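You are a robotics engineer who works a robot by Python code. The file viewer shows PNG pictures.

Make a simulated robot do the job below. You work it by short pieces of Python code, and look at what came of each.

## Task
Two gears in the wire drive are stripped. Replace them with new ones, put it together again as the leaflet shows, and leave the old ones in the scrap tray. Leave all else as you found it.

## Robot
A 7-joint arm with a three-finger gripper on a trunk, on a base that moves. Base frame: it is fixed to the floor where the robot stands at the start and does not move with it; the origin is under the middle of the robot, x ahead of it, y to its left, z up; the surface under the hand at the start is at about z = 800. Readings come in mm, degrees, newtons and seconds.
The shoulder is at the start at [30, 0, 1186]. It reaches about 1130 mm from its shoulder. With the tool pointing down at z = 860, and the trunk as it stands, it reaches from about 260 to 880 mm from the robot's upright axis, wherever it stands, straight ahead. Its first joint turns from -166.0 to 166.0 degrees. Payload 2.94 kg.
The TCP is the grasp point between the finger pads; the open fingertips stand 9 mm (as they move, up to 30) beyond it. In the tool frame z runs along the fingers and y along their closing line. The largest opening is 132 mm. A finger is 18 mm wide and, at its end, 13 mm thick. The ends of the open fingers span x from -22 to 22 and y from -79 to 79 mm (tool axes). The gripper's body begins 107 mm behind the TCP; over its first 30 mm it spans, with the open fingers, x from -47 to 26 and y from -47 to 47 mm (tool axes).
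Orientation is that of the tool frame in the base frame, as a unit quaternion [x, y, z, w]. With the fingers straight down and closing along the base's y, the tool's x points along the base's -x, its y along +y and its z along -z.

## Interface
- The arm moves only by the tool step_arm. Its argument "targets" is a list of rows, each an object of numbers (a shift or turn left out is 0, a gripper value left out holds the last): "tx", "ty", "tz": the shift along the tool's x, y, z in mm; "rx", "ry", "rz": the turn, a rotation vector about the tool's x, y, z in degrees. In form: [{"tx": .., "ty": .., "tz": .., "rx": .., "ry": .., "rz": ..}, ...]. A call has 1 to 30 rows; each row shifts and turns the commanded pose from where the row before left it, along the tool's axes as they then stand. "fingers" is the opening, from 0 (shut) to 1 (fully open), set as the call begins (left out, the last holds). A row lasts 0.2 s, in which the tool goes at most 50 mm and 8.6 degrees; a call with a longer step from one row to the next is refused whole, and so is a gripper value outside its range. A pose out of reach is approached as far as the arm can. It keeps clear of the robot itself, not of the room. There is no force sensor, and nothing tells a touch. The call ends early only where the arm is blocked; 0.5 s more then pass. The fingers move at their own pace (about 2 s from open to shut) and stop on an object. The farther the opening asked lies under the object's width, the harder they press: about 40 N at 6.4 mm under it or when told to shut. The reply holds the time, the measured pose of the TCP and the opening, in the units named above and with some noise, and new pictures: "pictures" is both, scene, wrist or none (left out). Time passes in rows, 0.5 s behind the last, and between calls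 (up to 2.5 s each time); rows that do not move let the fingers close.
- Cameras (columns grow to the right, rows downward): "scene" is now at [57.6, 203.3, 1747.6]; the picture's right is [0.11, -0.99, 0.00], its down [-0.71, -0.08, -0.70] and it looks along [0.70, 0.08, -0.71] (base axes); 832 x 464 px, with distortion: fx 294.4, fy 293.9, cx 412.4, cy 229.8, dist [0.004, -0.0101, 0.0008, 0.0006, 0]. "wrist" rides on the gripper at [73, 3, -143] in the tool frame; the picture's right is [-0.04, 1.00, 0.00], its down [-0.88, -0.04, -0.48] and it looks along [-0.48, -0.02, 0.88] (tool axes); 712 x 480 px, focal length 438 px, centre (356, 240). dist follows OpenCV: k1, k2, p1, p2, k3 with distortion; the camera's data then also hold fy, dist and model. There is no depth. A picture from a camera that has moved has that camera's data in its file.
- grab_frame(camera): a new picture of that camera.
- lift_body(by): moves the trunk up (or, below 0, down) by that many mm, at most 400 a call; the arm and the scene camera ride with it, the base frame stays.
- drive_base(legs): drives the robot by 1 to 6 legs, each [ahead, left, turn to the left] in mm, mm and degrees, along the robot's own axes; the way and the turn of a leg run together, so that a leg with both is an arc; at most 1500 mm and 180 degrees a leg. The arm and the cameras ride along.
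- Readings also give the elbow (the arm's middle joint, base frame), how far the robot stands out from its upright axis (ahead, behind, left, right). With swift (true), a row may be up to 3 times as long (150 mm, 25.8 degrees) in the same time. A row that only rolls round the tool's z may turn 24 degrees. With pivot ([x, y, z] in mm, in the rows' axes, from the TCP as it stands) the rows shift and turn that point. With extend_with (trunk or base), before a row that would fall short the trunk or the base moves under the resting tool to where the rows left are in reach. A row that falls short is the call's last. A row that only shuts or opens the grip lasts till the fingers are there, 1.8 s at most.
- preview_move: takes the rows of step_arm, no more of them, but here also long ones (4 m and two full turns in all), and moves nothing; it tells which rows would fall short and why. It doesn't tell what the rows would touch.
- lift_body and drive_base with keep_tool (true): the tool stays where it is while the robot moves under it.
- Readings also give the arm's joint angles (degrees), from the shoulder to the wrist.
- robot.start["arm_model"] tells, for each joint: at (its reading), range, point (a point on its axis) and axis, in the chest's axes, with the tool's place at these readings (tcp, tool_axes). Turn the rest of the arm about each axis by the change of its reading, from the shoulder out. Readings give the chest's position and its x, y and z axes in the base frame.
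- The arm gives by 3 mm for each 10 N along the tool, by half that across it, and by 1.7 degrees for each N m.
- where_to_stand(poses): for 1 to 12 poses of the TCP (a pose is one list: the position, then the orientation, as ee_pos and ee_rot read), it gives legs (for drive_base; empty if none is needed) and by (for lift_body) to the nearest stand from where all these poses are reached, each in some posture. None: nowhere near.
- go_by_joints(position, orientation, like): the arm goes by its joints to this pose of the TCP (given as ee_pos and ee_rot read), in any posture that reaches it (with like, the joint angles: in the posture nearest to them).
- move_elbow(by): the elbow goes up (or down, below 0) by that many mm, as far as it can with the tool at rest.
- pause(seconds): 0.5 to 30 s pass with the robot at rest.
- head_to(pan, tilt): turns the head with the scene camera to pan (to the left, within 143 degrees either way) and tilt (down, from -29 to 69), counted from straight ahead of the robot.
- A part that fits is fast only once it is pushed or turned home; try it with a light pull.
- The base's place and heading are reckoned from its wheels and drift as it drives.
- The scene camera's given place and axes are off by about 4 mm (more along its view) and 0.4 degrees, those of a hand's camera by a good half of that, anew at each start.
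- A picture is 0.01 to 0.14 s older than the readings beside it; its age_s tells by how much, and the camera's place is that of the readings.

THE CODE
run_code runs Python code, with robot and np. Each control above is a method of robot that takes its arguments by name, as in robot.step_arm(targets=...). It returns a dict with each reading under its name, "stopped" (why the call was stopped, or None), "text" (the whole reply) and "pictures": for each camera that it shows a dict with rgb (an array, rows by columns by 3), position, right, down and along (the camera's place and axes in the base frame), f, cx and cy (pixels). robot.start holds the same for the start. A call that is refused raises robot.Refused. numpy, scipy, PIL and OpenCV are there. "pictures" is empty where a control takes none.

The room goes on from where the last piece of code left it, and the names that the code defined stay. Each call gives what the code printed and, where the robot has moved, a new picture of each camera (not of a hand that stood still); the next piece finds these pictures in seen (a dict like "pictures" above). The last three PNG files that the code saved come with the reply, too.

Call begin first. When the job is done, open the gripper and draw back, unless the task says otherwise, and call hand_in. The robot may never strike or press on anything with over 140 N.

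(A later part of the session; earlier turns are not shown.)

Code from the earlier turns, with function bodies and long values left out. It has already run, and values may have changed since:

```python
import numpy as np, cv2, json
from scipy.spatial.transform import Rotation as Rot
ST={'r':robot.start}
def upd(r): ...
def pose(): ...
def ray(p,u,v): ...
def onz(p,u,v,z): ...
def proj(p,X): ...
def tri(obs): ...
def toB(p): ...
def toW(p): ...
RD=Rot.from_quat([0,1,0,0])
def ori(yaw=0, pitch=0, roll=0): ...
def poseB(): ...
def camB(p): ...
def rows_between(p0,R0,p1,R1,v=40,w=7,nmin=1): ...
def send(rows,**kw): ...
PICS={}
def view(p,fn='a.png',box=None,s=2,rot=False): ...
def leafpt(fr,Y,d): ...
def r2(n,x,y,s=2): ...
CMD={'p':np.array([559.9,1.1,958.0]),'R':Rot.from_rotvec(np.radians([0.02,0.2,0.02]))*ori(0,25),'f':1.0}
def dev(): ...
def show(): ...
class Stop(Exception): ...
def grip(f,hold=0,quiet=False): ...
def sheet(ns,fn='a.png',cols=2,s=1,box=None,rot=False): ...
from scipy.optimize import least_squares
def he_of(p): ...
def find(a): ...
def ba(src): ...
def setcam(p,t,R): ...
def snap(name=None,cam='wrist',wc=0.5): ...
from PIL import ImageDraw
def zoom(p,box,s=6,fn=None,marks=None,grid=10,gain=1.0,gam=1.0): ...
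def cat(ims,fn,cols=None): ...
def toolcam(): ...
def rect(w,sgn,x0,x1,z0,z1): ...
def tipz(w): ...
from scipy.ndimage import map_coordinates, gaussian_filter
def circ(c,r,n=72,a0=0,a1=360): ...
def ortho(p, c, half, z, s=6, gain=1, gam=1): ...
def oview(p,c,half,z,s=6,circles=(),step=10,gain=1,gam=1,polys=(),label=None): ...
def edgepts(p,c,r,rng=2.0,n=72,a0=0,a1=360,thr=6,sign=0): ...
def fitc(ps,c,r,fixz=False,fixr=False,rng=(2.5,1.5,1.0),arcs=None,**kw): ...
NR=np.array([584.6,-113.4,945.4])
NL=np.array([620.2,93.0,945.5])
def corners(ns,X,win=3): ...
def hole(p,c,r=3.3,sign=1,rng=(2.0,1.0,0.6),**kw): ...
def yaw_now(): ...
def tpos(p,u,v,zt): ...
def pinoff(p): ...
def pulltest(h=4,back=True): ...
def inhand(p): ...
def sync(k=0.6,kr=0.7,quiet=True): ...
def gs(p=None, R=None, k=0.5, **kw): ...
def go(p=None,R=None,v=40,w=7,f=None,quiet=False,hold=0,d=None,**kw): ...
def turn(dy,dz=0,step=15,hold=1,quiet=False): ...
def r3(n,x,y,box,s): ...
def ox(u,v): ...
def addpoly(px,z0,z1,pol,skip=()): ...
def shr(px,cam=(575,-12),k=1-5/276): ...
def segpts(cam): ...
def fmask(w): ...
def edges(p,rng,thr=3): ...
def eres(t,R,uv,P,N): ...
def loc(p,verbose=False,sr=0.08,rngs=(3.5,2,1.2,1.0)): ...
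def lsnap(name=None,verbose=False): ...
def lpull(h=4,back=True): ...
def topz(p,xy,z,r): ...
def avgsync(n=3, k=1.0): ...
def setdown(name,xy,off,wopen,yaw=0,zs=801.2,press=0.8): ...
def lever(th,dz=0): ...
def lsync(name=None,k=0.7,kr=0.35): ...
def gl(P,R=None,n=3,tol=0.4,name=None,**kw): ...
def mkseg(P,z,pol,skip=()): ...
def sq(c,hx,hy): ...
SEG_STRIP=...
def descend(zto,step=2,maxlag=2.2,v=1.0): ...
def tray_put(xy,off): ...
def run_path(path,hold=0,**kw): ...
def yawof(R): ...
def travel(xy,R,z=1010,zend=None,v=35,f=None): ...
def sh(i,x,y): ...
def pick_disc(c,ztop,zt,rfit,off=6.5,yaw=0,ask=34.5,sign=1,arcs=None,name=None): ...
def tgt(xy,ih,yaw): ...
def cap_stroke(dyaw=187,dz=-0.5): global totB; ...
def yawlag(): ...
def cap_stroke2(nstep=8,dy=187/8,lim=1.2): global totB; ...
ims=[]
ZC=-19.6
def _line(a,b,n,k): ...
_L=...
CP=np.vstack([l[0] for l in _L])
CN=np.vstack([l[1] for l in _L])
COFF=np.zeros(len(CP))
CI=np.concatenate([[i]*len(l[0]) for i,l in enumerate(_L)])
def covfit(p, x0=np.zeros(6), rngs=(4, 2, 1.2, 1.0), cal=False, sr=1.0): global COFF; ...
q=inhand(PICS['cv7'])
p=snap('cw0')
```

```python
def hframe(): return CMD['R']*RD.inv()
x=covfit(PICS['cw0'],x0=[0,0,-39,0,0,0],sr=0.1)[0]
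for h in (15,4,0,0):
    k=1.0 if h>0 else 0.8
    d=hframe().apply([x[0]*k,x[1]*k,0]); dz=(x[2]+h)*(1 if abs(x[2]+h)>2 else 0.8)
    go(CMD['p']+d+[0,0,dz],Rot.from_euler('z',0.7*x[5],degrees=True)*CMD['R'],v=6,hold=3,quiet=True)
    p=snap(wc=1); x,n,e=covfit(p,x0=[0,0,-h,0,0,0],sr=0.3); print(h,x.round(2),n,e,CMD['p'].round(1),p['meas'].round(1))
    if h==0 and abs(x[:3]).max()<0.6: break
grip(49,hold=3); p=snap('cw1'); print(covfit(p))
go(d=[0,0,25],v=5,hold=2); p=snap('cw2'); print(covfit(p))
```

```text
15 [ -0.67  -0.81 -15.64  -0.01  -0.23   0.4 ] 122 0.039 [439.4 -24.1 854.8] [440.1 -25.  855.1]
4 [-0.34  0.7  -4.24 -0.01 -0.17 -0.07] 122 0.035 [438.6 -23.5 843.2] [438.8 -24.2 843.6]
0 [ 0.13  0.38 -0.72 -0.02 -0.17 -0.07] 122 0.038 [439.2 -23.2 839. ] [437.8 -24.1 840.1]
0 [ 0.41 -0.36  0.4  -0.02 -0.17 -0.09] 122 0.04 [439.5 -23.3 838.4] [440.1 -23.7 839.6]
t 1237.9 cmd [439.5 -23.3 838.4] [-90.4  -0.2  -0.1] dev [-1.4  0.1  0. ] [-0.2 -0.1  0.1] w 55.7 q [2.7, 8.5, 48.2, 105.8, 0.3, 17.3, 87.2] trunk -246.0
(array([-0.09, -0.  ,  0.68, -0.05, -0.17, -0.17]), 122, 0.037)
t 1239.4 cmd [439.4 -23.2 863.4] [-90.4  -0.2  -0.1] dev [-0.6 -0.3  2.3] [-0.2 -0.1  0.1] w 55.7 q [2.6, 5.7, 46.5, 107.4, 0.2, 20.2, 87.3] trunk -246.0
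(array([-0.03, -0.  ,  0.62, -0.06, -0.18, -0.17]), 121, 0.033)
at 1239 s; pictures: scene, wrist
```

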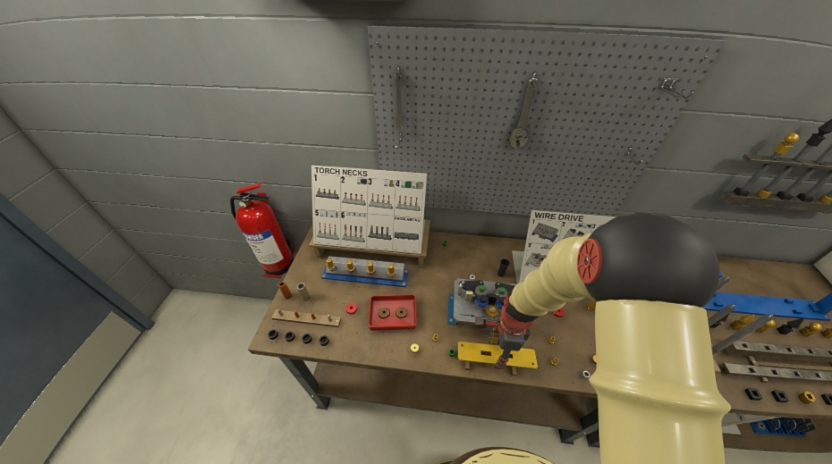

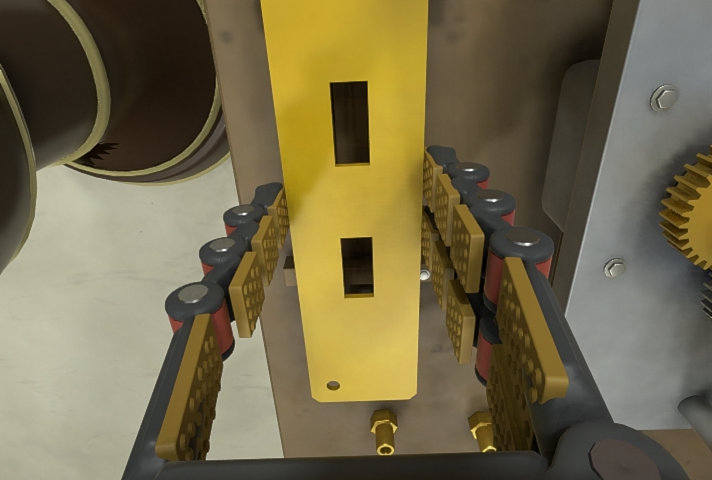

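```python
RC=Rot.from_euler('ZYX',[-90.95,0.0,-0.1],degrees=True)*RD
CT=np.array([602.45,-12.0])
travel(CT,RC,z=1005,v=25); print(avgsync(2))
p=gl([*CT,980],RC,n=2,v=8)
p=gl([*CT,970.5],RC,n=4,tol=0.3,name='cw3',v=4)
print(covfit(p))
def holes_world(p):
    x=covfit(p)[0]; c0=np.array([0,0,ZC]); R=Rot.from_rotvec(np.radians(x[3:])); H=np.array([[101.47,-19.74,ZC],[-105.6,19.4,ZC]])
    H=R.apply(H-c0)+c0+x[:3]; return (p['T'][1]*RD.inv()).apply(H)+p['T'][0]
for n in ['cv2','cv3','cv4','cv5','cw3']: print(n,holes_world(PICS[n]).round(2).tolist())
cat([zoom(PICS[n],(300,355,370,410),8,gam=0.9) for n in ('cv4','cv5','cw3')],'a.png')
```

```text
[-0.17 -0.94 -0.03]
at [602.45 -12.   980.  ] err [ 0.23 -0.26  0.79] [-0.04 -0.08  0.02] it 2 inl 124 w 55.7 q7 90.1 t 1247.3
at [602.45 -12.   970.5 ] err [ 0.23 -0.38  0.44] [-0.04 -0.15 -0.01] it 4 inl 123 w 55.7 q7 90.0 t 1251.5
(array([-0.07,  0.01,  0.63, -0.03, -0.19, -0.17]), 119, 0.039)
cv2 [[581.34, -112.3, 933.43], [624.48, 93.98, 932.95]]
cv3 [[580.61, -112.89, 937.26], [623.75, 93.38, 936.57]]
cv4 [[580.8, -113.31, 942.23], [623.91, 92.97, 941.58]]
cv5 [[580.35, -113.1, 951.87], [623.6, 93.15, 951.12]]
cw3 [[580.96, -113.38, 952.37], [624.19, 92.88, 951.55]]
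at 1252 s; pictures: scene, wrist, a.png
```

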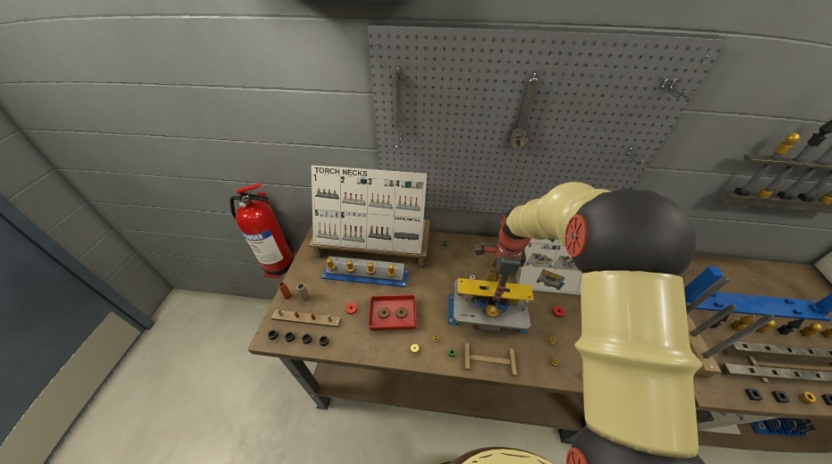

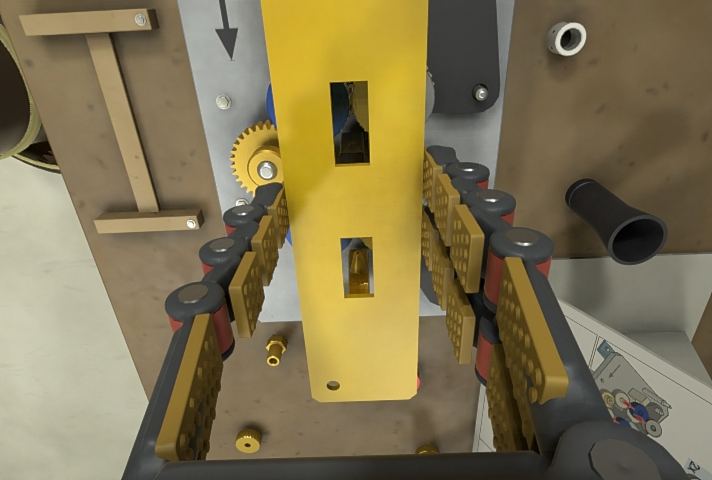

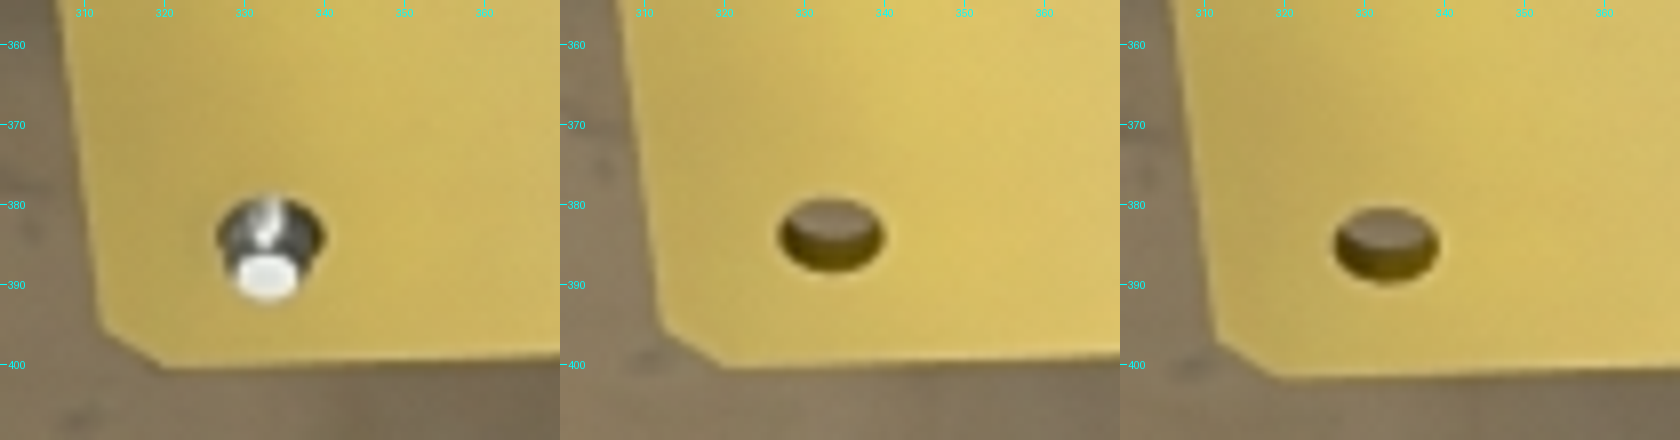

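```python
print(onz(inhand(PICS['cv5']),333.4,383.7,ZC), onz(PICS['cv4'],333.4,383.7,942.2))
ims=[]
for z in (968,966,964,962,959):
    go([*CMD['p'][:2],z],v=1,hold=1,quiet=True); p=lsnap(); x=covfit(p)[0]; lag=p['T'][0]-CMD['p']
    print(z,p['T'][0].round(2),'lag',lag.round(2),'ih',x.round(2)); ims.append(zoom(p,(300,355,370,410),5))
    if lag[2]>2.0 or abs(x[4]+0.18)>0.5 or abs(x[2]-0.62)>0.5: print('contact'); break
cat(ims,'a.png')
```

```text
[ 99.96 -15.8  -19.6 ] [ 584.73 -111.93  942.2 ]
968 [601.98 -12.05 968.49] lag [-0.44 -0.07  0.45] ih [-0.04  0.    0.56 -0.03 -0.21 -0.18]
966 [603.33 -12.26 967.71] lag [ 0.92 -0.28  1.67] ih [-0.08 -0.    0.63 -0.01 -0.19 -0.17]
964 [602.54 -12.07 965.36] lag [ 0.13 -0.09  1.32] ih [-0.07 -0.01  0.62  0.13 -0.14 -0.18]
962 [602.66 -11.91 962.51] lag [0.25 0.07 0.47] ih [-0.07 -0.01  0.63  0.1  -0.16 -0.18]
959 [603.04 -12.44 959.96] lag [ 0.64 -0.45  0.93] ih [-0.07 -0.01  0.63  0.07 -0.15 -0.18]
at 1256 s; pictures: scene, wrist, a.png
```

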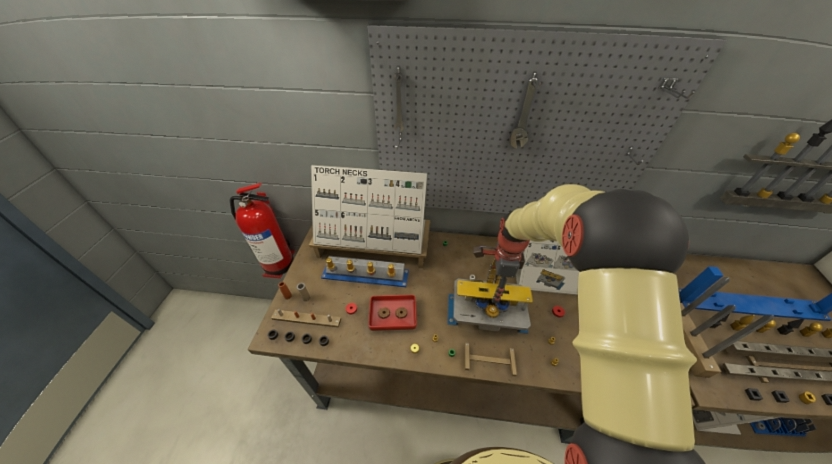

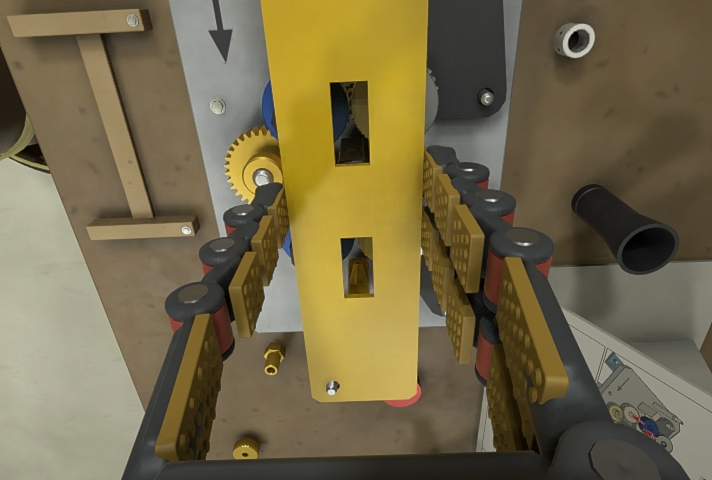

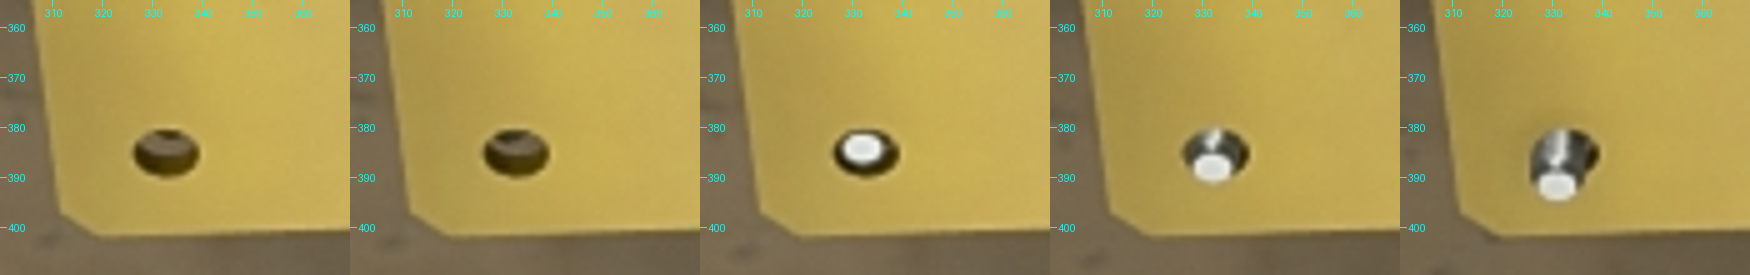

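```python
for z in (956,953.5,951.5,950.5):
    go([*CMD['p'][:2],z],v=1.2,hold=1,quiet=True); p=lsnap(); x=covfit(p)[0]; lag=p['T'][0]-CMD['p']
    print(z,p['T'][0].round(2),'lag',lag.round(2),'ih',x.round(2))
    if lag[2]>2.0 or abs(x[4]+0.18)>0.5 or abs(x[2]-0.62)>0.5: print('contact'); break
go(d=[0,0,0.7],quiet=True)
grip(72,hold=2); p=lsnap('cw4'); x=covfit(p)[0]; print('cover top',p['T'][0][2]+x[2]+ZC,x.round(2))
go(d=[0,0,45],v=8,quiet=True,hold=1)
p=gl([600,-10,1030],ori(0,0),n=0,name='cw5',f=132)
sheet(['c0','cw5'],'a.png',s=1.3)
```

```text
956 [602.97 -12.4  957.61] lag [ 0.57 -0.42  1.57] ih [-0.07 -0.01  0.63  0.08 -0.14 -0.18]
953.5 [602.85 -12.15 954.22] lag [ 0.47 -0.17  0.69] ih [-0.07 -0.    0.64 -0.05 -0.13 -0.18]
951.5 [602.82 -11.95 952.71] lag [0.44 0.04 1.18] ih [-0.06 -0.02  0.66  0.07 -0.13 -0.18]
950.5 [602.63 -11.96 952.1 ] lag [0.25 0.03 1.57] ih [-0.06 -0.01  0.65  0.07 -0.12 -0.18]
t 1261.1 cmd [602.4 -12.  951.2] [-91.    0.   -0.1] dev [0.4 1.  0.3] [0.1 0.  0. ] w 71.9 q [0.5, 17.1, 33.4, 88.1, 0.1, 41.3, 90.1] trunk -246.0
cover top 933.1941901916722 [ 0.34 -0.55  0.83  0.1  -0.07 -0.18]
at [ 600.  -10. 1030.] err [ 1.1   0.58 -0.82] [ 0.03  0.33 -0.16] it 0 inl 204 w 131.6 q7 -0.5 t 1266.1
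at 1266 s; pictures: scene, wrist, a.png
```

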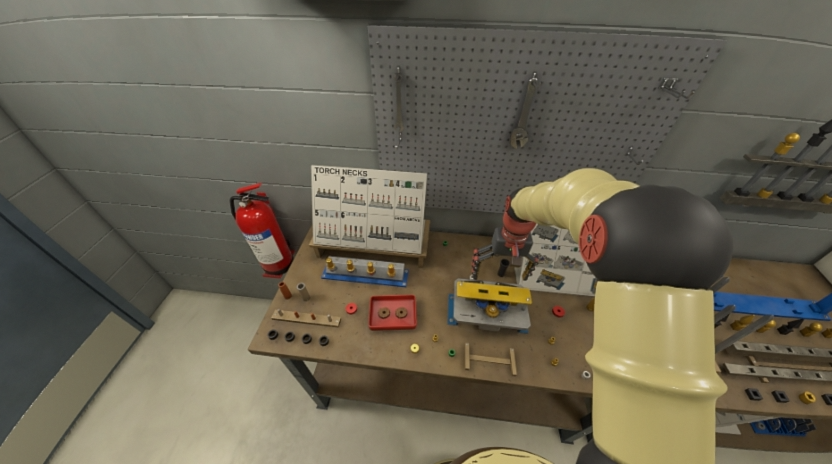

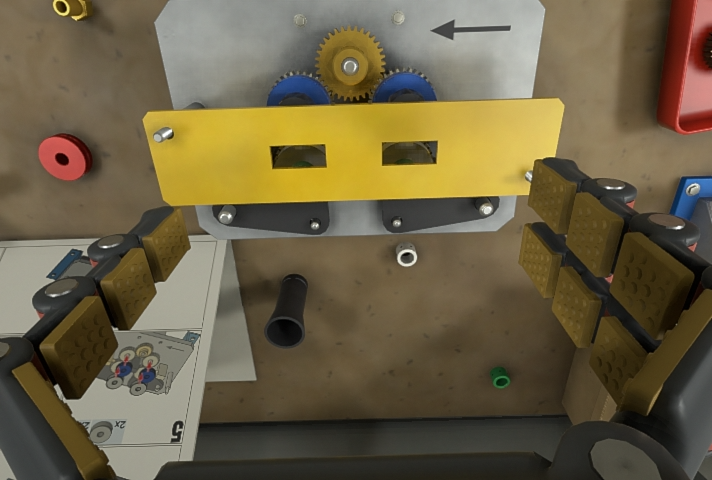

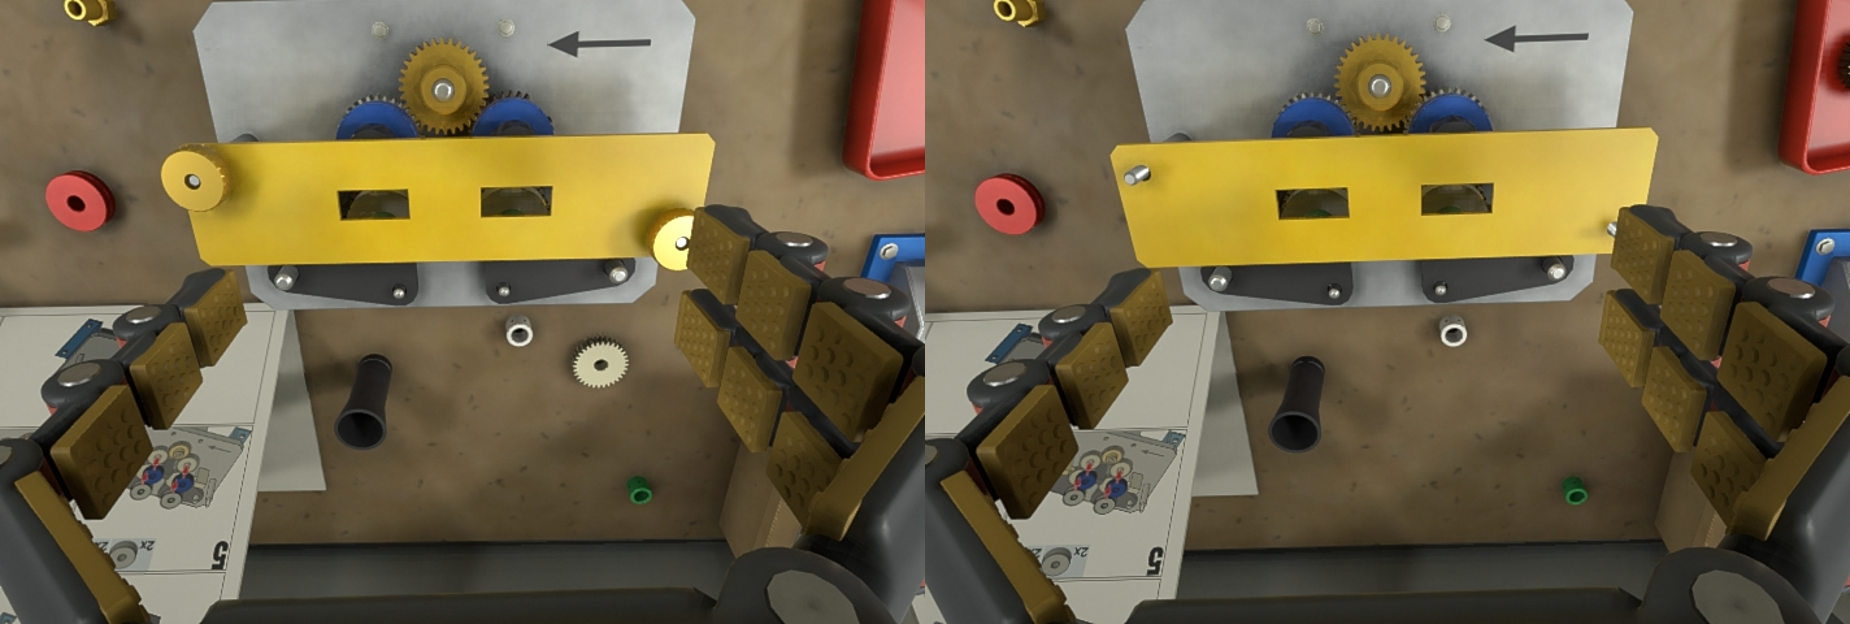

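```python
grip(40,quiet=True)
ims=[];obs={}
for nm,c in (('L',NL),('R',NR)):
    go([*c[:2],1000],ori(0,0),quiet=True)
    for yw in (0,120,-120,0):
        if abs(yw-yaw_now())>170: go(R=ori(0,0),quiet=True,w=8)
        p=gl([*c[:2],980],ori(yw,0),n=1,name='st%s%d'%(nm,yw),w=8)
        f=fitc([p],[*c[:2],944],2.0,fixz=True,rng=(1.5,0.8,0.5),sign=1); print(nm,yw,f)
        obs.setdefault(nm,[]).append((p,*proj(p,[f[0]])[0]))
        uv=proj(p,[f[0]])[0].astype(int); ims.append(zoom(p,(uv[0]-20,uv[1]-25,uv[0]+20,uv[1]+15),8,marks=[proj(p,circ(f[0],f[1]))],grid=0))
    print(nm,tri(obs[nm]))
    go(d=[0,0,20],quiet=True)
cat(ims,'a.png',cols=4)
```

```text
at [620.2  93.  980. ] err [ 0.09 -0.38  0.29] [-0.07  0.17 -0.1 ] it 1 inl 116 w 40.4 q7 9.7 t 1270.7
L 0 (array([618.82,  92.26, 944.  ]), 3.38, 18, 0.05)
at [620.2  93.  980. ] err [-0.78 -0.02  0.64] [-0.23  0.14 -0.11] it 1 inl 128 w 40.4 q7 -110.3 t 1275.3
L 120 (array([620.06,  91.69, 944.  ]), 2.85, 48, 0.08)
at [620.2  93.  980. ] err [ 0.28  0.98 -0.14] [ 0.08 -0.07 -0.02] it 1 inl 157 w 40.4 q7 129.4 t 1283.5
L -120 (array([619.65,  91.58, 944.  ]), 2.87, 42, 0.06)
at [620.2  93.  980. ] err [ 0.46  0.89 -0.14] [ 0.12  0.06 -0.09] it 1 inl 107 w 40.4 q7 9.4 t 1288.2
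L 0 (array([619.18,  91.71, 944.  ]), 2.76, 44, 0.09)
L (array([619.53,  91.81, 943.21]), [0.56, 0.42, 0.49, 0.13])
at [ 584.6 -113.4  980. ] err [ 0.38  0.11 -1.76] [ 0.21  0.05 -0.1 ] it 1 inl 194 w 40.4 q7 -11.4 t 1293.6
R 0 (array([ 583.88, -113.62,  944.  ]), 2.43, 34, 0.1)
at [ 584.6 -113.4  980. ] err [-0.45 -0.34 -0.38] [ 0.19 -0.16  0.  ] it 1 inl 227 w 40.4 q7 -131.7 t 1298.0
R 120 (array([ 584.53, -113.43,  944.  ]), 2.82, 48, 0.08)
at [ 584.6 -113.4  980. ] err [-0.78 -0.13 -0.71] [-0.13 -0.02 -0.13] it 1 inl 105 w 40.4 q7 109.1 t 1306.2
R -120 (array([ 584.63, -113.44,  944.  ]), 2.85, 43, 0.1)
at [ 584.6 -113.4  980. ] err [-0.1   0.13 -0.13] [ 0.03 -0.27  0.1 ] it 0 inl 194 w 40.4 q7 -11.5 t 1309.9
R 0 (array([ 584.07, -113.19,  944.  ]), 2.68, 24, 0.12)
R (array([ 584.35, -113.42,  943.4 ]), [0.3, 0.21, 0.26, 0.22])
at 1311 s; pictures: scene, wrist, a.png
```

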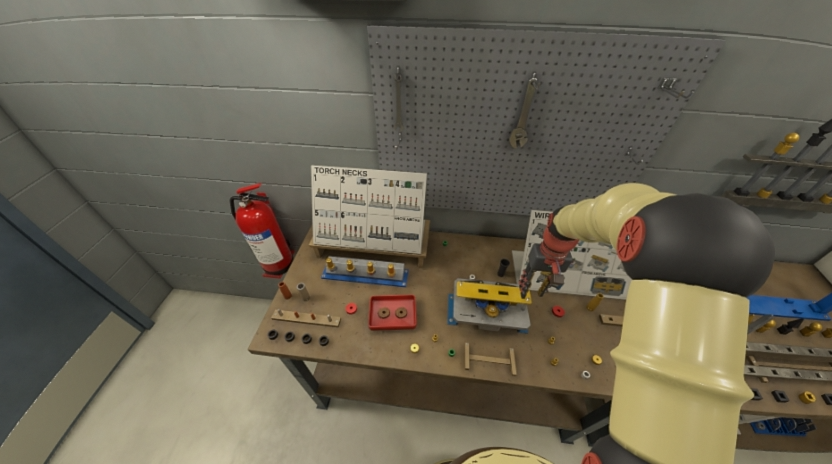

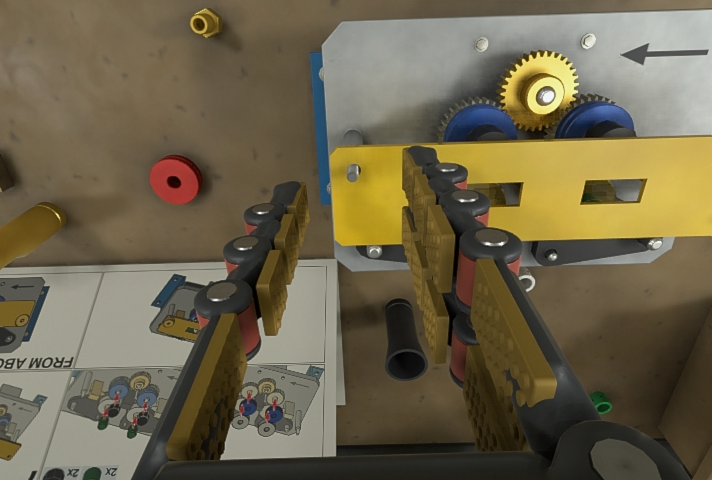

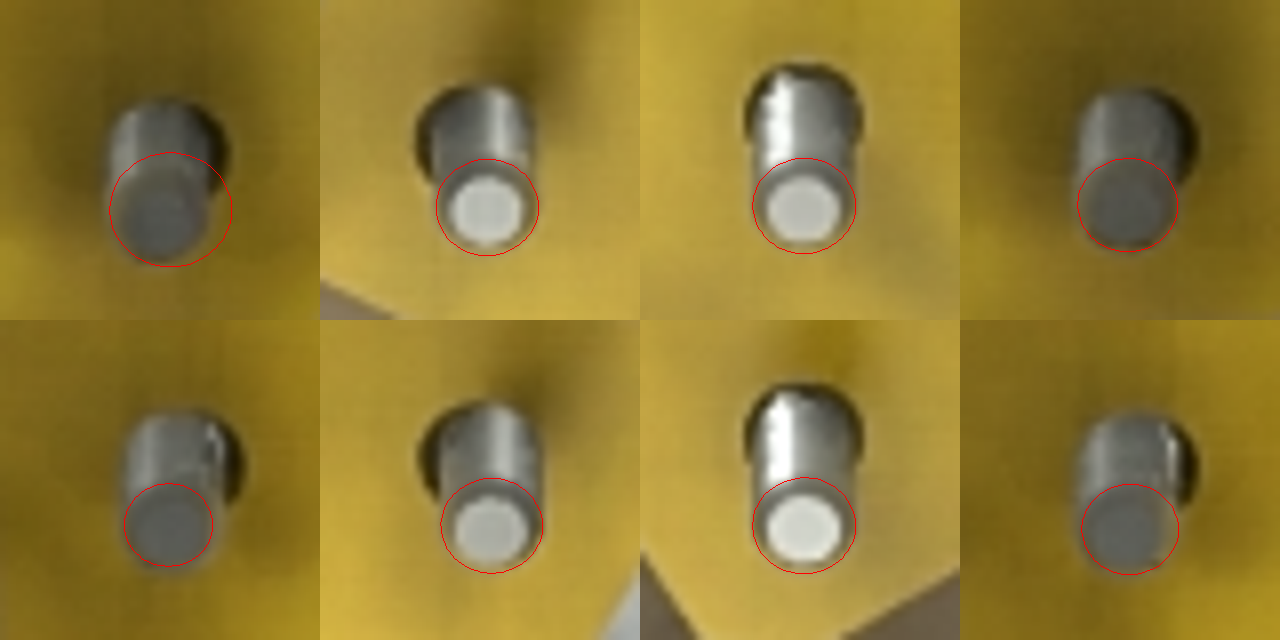

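```python
SR=np.array([584.4,-113.25]); SL=np.array([619.85,91.9])
travel((470,-339),ori(0,0),f=40,zend=866); print(avgsync(2))
p=snap('nr_a',wc=0.7); f=hole(p,[470,-339,813.7],rng=(3,1.5,0.8)); print(f, hole(PICS['pk3'],[470,-339,813.7],rng=(3,1.5,0.8)))
zoom(p,(280,110,440,250),5,'a.png',marks=[proj(p,circ(f[0],f[1])),proj(p,circ(f[0],13))])
```

```text
[ 0.45 -0.53  0.85]
(array([ 471.34, -338.38,  813.7 ]), 3.25, 72, 0.05) (array([ 470.14, -338.78,  813.7 ]), 3.27, 72, 0.05)
at 1318 s; pictures: scene, wrist, a.png
```

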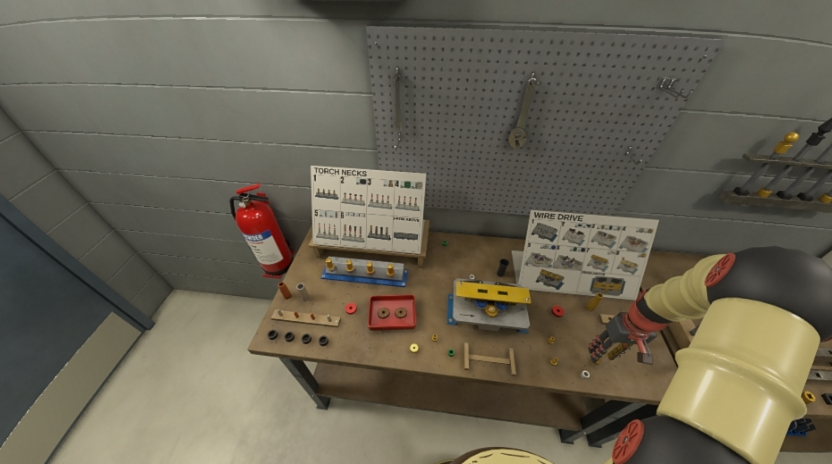

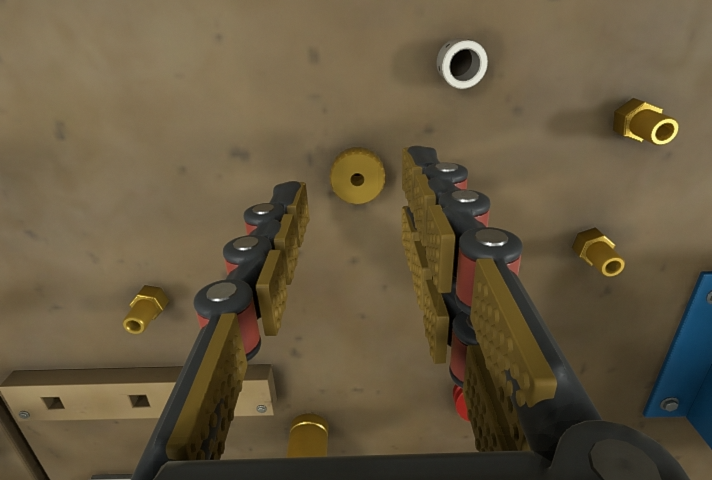

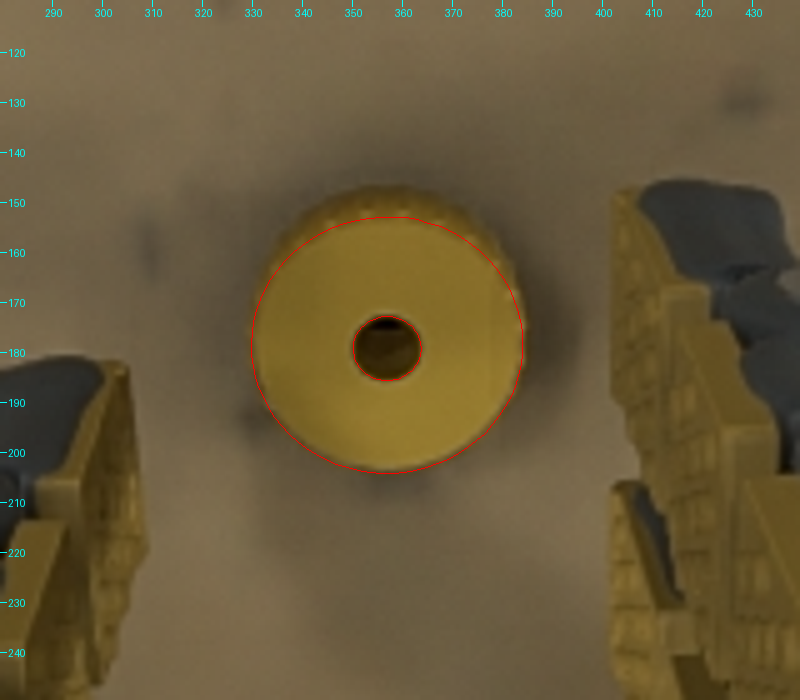

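```python
IHR=pick_disc((471,-338.5),813.7,833.2,3.3,off=0,ask=21,sign=1,name='nRheld2')
for n in ['nRheld','nLheld','nR2','nRheld2']:
    q=inhand(PICS[n]); print(n,hole(q,[0,0,-19.6]))
```

```text
z 855.2 dz -1.9 (array([ 471.58, -338.63,  813.7 ]), 3.31, 72, 0.05)
 z 841.2 dz -1.4 (array([ 472.38, -339.04,  813.7 ]), 3.3, 72, 0.03)
 z 833.2 dz 0.4 (array([ 472.03, -339.13,  813.7 ]), 3.32, 72, 0.04)
t 1323.6 cmd [ 472.  -339.1  833.2] [0. 0. 0.] dev [-1.3  1.  -0.1] [-0.1  0.2 -0.2] w 25.2 q [36.9, 24.7, 39.5, 86.8, -0.1, 28.8, -37.0] trunk -246.0
in hand (array([  0.35,   0.13, -19.2 ]), 3.34, 71, 0.06) w 25.2
nRheld (array([  2.03,   0.13, -19.6 ]), 3.36, 63, 0.05)
nLheld (array([  1.74,   0.27, -19.6 ]), 3.33, 68, 0.06)
nR2 (array([ -0.32,   0.37, -19.6 ]), 3.35, 72, 0.05)
nRheld2 (array([  0.53,   0.12, -19.6 ]), 3.35, 72, 0.05)
at 1325 s; pictures: scene, wrist, a.png
```

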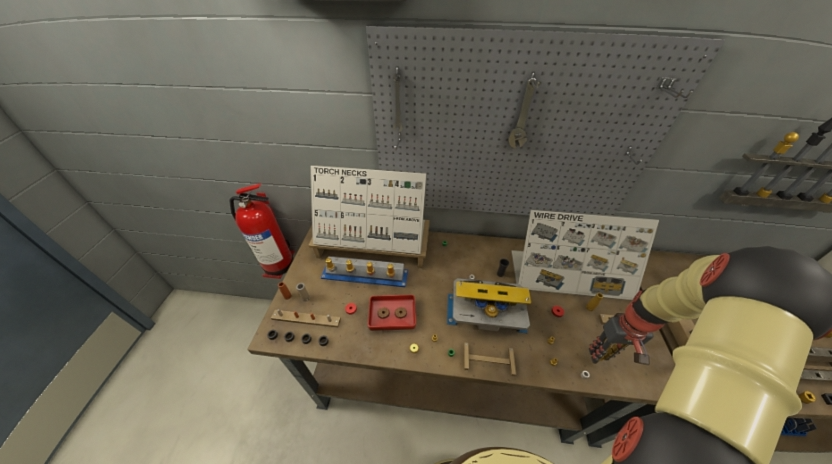

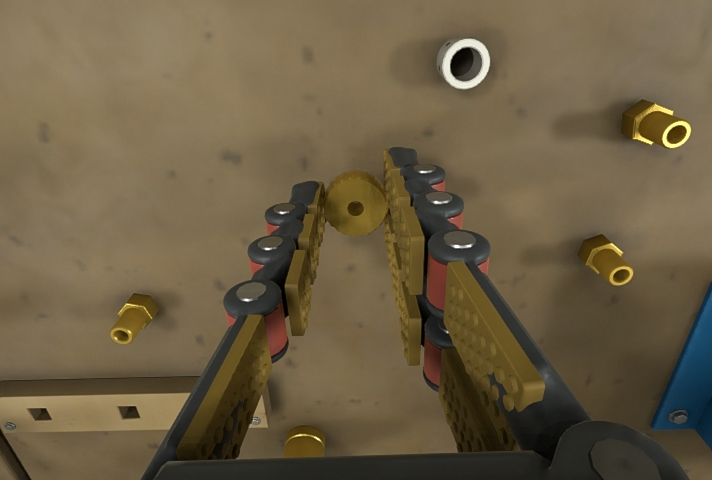

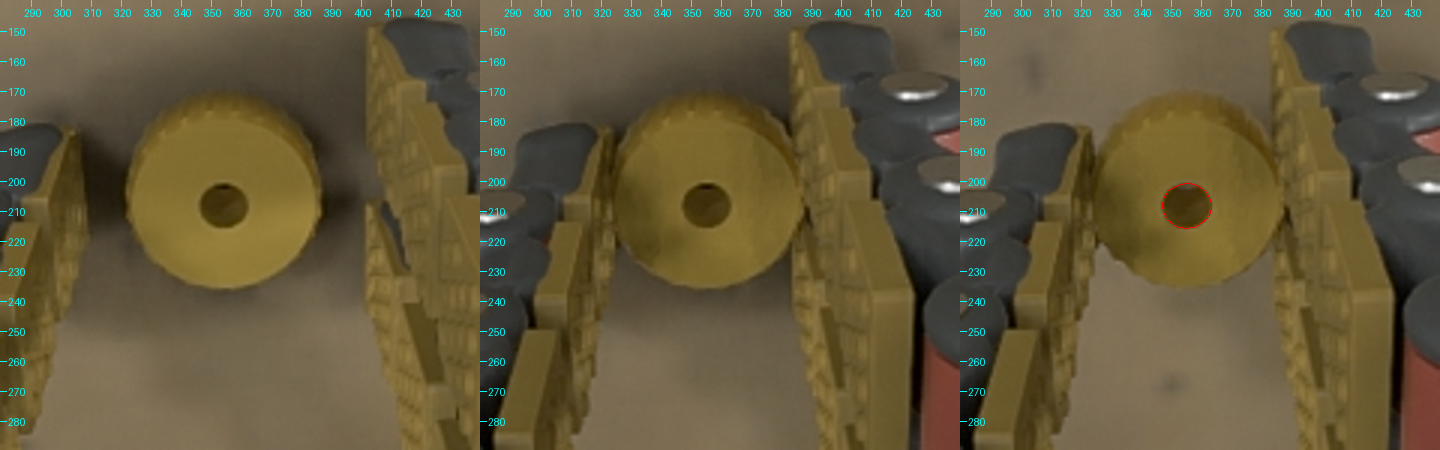

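```python
IHR=np.array([0.45,0.12,-19.4]); YW=130
T=tgt(SR,IHR,YW)
travel(T,ori(YW,0),z=1005); print(avgsync(2))
p=gl([*T,985],ori(YW,0),n=2,v=8)
p=gl([*T,977.5],ori(YW,0),n=4,tol=0.3,v=4,name='nr_b')
print(hole(inhand(p),IHR))
p=descend(966,step=1.5,maxlag=2.2)
print(hole(inhand(p),IHR))
cat([zoom(x,(290,140,420,260),5,gam=0.8) for x in (PICS['nr_b'],p)],'a.png')
```

```text
[-1.39 -0.64 -1.64]
at [ 584.78 -113.52  985.  ] err [-0.21 -0.29 -0.32] [-0.36 -0.   -0.04] it 1 inl 215 w 25.2 q7 -140.9 t 1335.1
at [ 584.78 -113.52  977.5 ] err [ 0.28 -0.28 -0.3 ] [ 0.12  0.11 -0.02] it 4 inl 215 w 25.2 q7 -141.6 t 1339.1
(array([  0.44,   0.12, -19.4 ]), 3.33, 72, 0.05)
 z cmd 976.0 true 976.42 lag [-0.68  0.59  0.45] rd 0.1
 z cmd 974.5 true 975.48 lag [-0.46  0.59  1.01] rd 0.5
 z cmd 973.0 true 974.85 lag [0.2  0.42 1.88] rd 0.6
 z cmd 971.5 true 972.52 lag [0.08 0.37 1.04] rd -0.5
 z cmd 970.0 true 971.32 lag [ 0.1  -0.02  1.35] rd 0.6
 z cmd 968.5 true 969.10 lag [-0.87  0.74  0.63] rd 0.2
 z cmd 967.0 true 968.72 lag [0.13 0.93 1.74] rd 1.2
 z cmd 966.0 true 968.02 lag [-0.03  0.83  2.05] rd 1.3
(array([  0.46,   0.11, -19.4 ]), 3.3, 72, 0.06)
at 1345 s; pictures: scene, wrist, a.png
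```

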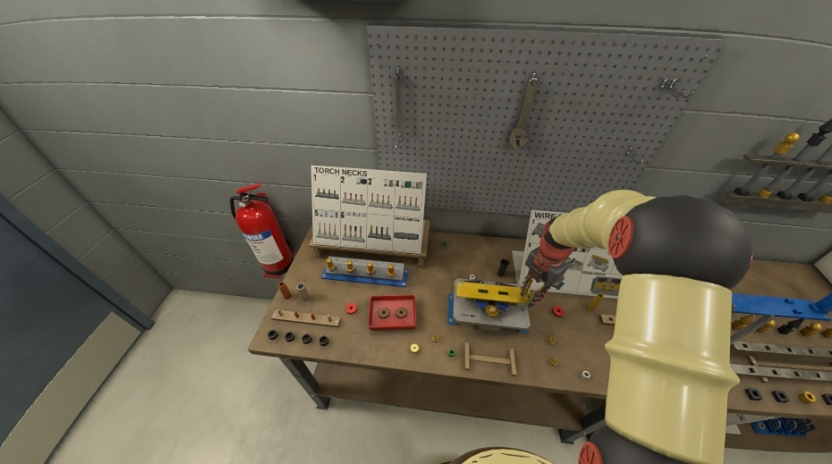

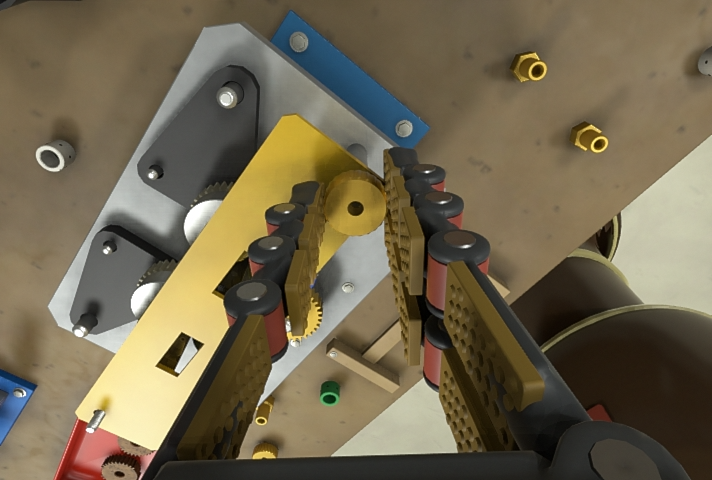

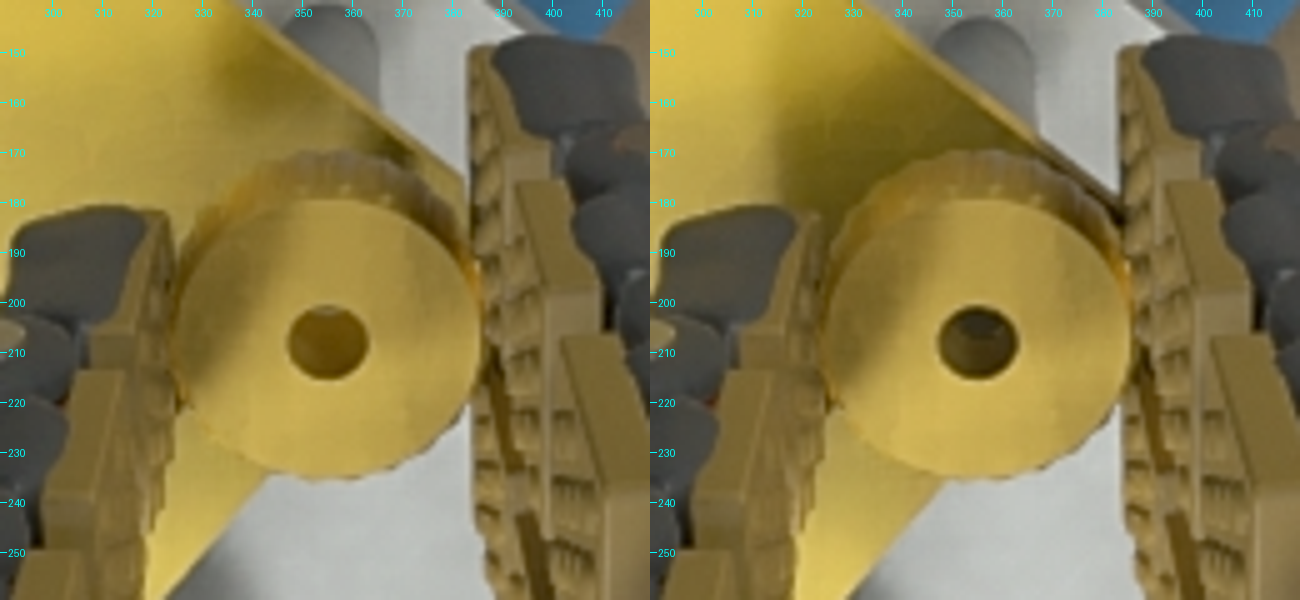

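```python
go([584.6,-113.6,965.5],hold=1,quiet=True); p=lsnap(); print(p['T'][0].round(2))
totN=0
for i in range(4):
    turn(-70,-0.15,quiet=True); totN+=70; p=lsnap(); print(totN,p['T'][0].round(2),p['ninl'],'lag',round(yawlag(),1),hole(inhand(p),IHR)[0].round(2))
go(d=[0,0,2],quiet=True,hold=1)
fr,p=lpull(3); show()
```

```text
[ 584.67 -112.66  967.57]
70 [ 584.73 -112.7   965.96] 139 lag 0.1 [  0.53   0.15 -19.4 ]
140 [ 584.71 -113.74  965.32] 85 lag 0.1 [  0.58   0.13 -19.4 ]
210 [ 584.04 -113.88  965.85] 106 lag -0.2 [  0.59   0.12 -19.4 ]
280 [ 584.32 -112.59  967.33] 75 lag -0.0 [  0.65   0.14 -19.4 ]
pull 3 rose 0.04
t 1355.5 cmd [ 584.6 -113.6  966.7] [-150.   -0.    0.] dev [ 0.5 -0.4 -1.1] [0.1 0.1 0.1] w 25.2 q [11.0, 14.9, 33.4, 89.4, 0.1, 42.1, 138.6] trunk -246.0
at 1356 s; pictures: scene, wrist
```

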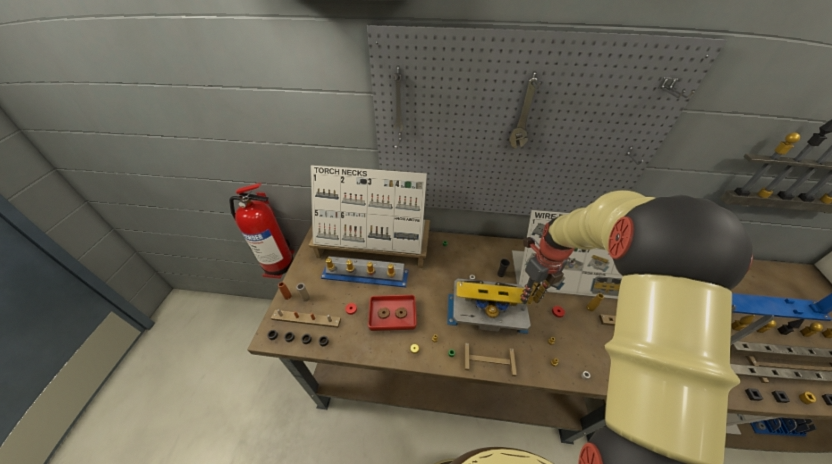

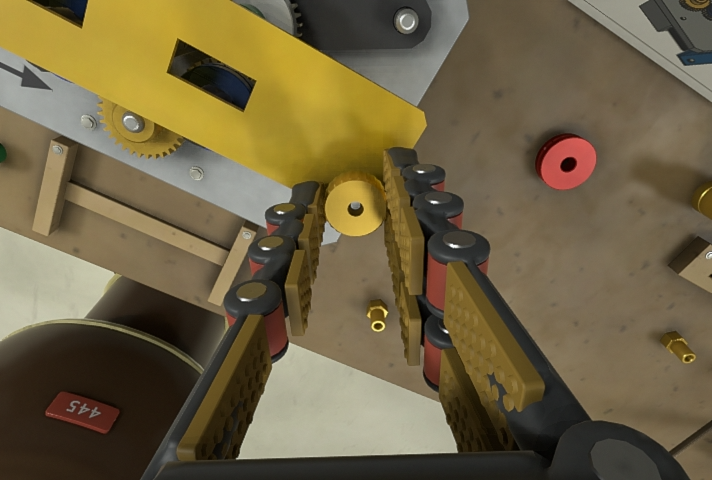

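```python
def nut_stroke(S,y0=140,y1=-150,steps=1,lim=0.9):
    global totN
    grip(38,hold=1,quiet=True)
    turn(y0-yaw_now(),step=20,quiet=True)
    z=max(967.8-totN/360,965.0)
    p=gl([*S,z],ori(y0,0),n=2,tol=0.5)
    print('top',topz(p,S,z-19.4,3.3))
    grip(21,hold=2,quiet=True)
    L=[];P=[];dy=(y0-y1)/steps
    for i in range(steps):
        turn(-dy,-dy/360,quiet=True); totN+=dy
        l=yawlag(); L.append(float(round(l,1))); P.append(snap(wc=0.5))
        if l>lim: break
    print('totN',totN,'lags',L,'w',ST['r']['width'])
    return p,P
p1,P1=nut_stroke(SR,steps=3)
p2,P2=nut_stroke(SR,steps=6)
cat([zoom(x,(310,160,400,245),4,gam=0.9) for x in [p1,p2]+P2],'a.png',cols=4)
```

```text
at [ 584.4  -113.25  967.02] err [0.18 0.41 0.37] [-0.18  0.27 -0.11] it 0 inl 214 w 37.6 q7 -150.8 t 1360.8
top (np.float64(948.11), 3.3, 72)
totN 570.0 lags [0.1, 0.1, 0.1] w 25.6
at [ 584.4  -113.25  966.22] err [ 0.17 -0.15  0.33] [-0.15  0.11 -0.21] it 0 inl 214 w 37.5 q7 -150.9 t 1377.6
top (np.float64(947.75), 3.3, 72)
totN 860.0000000000002 lags [0.1, -0.0, 0.0, -0.0, 0.1, 0.1] w 25.7
at 1390 s; pictures: scene, wrist, a.png
```

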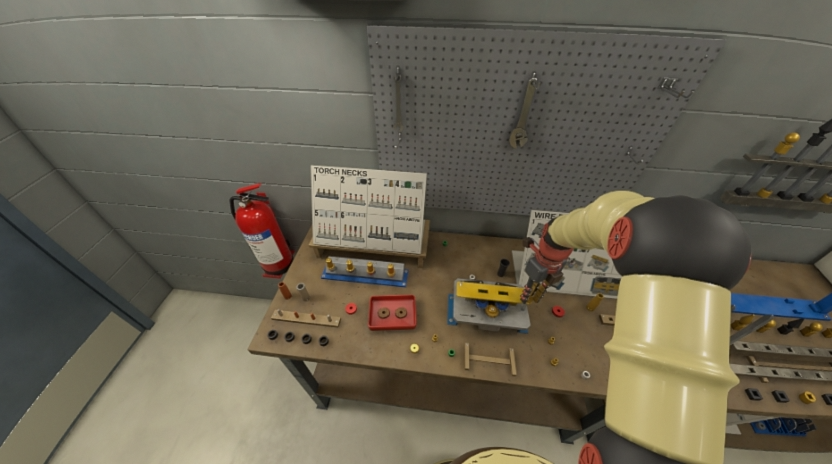

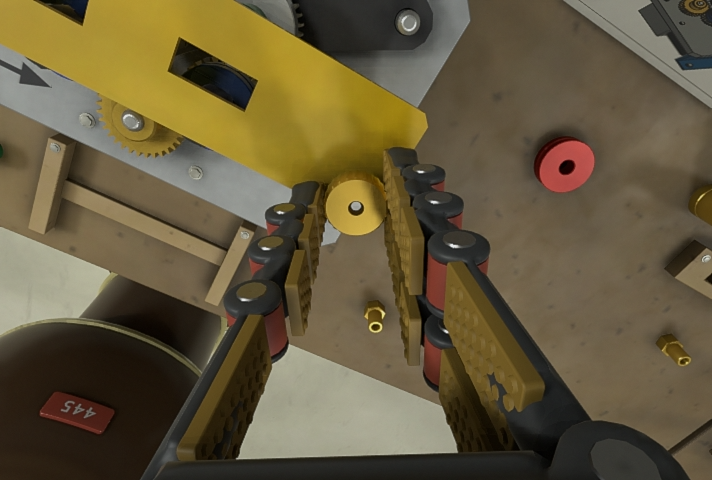

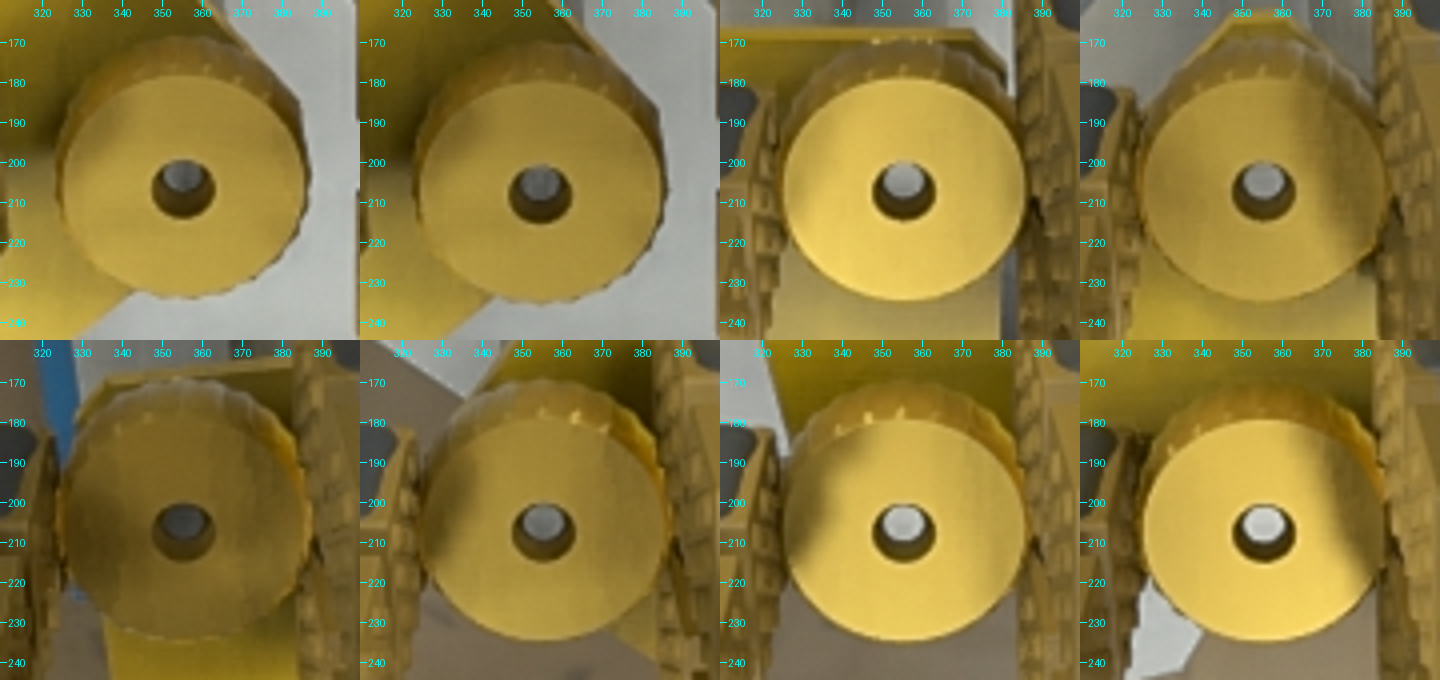

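```python
p3,P3=nut_stroke(SR,steps=24,lim=0.85)
cat([zoom(x,(310,160,400,245),4,gam=0.9) for x in P3[-7:]+[PICS['nR2']]],'a.png',cols=4)
```

```text
at [ 584.4  -113.25  965.41] err [-0.2   0.44  0.32] [-0.22  0.1  -0.07] it 0 inl 208 w 37.7 q7 -150.8 t 1395.1
top (np.float64(946.67), 3.26, 70)
totN 1150.0 lags [-0.2, -0.1, 0.1, -0.1, 0.1, -0.0, -0.1, 0.3, 0.1, 0.1, 0.1, -0.0, 0.1, 0.0, 0.0, 0.0, 0.1, 0.1, -0.0, 0.4, 0.2, 0.3, 0.0, 0.4] w 25.6
at 1415 s; pictures: scene, wrist, a.png
```

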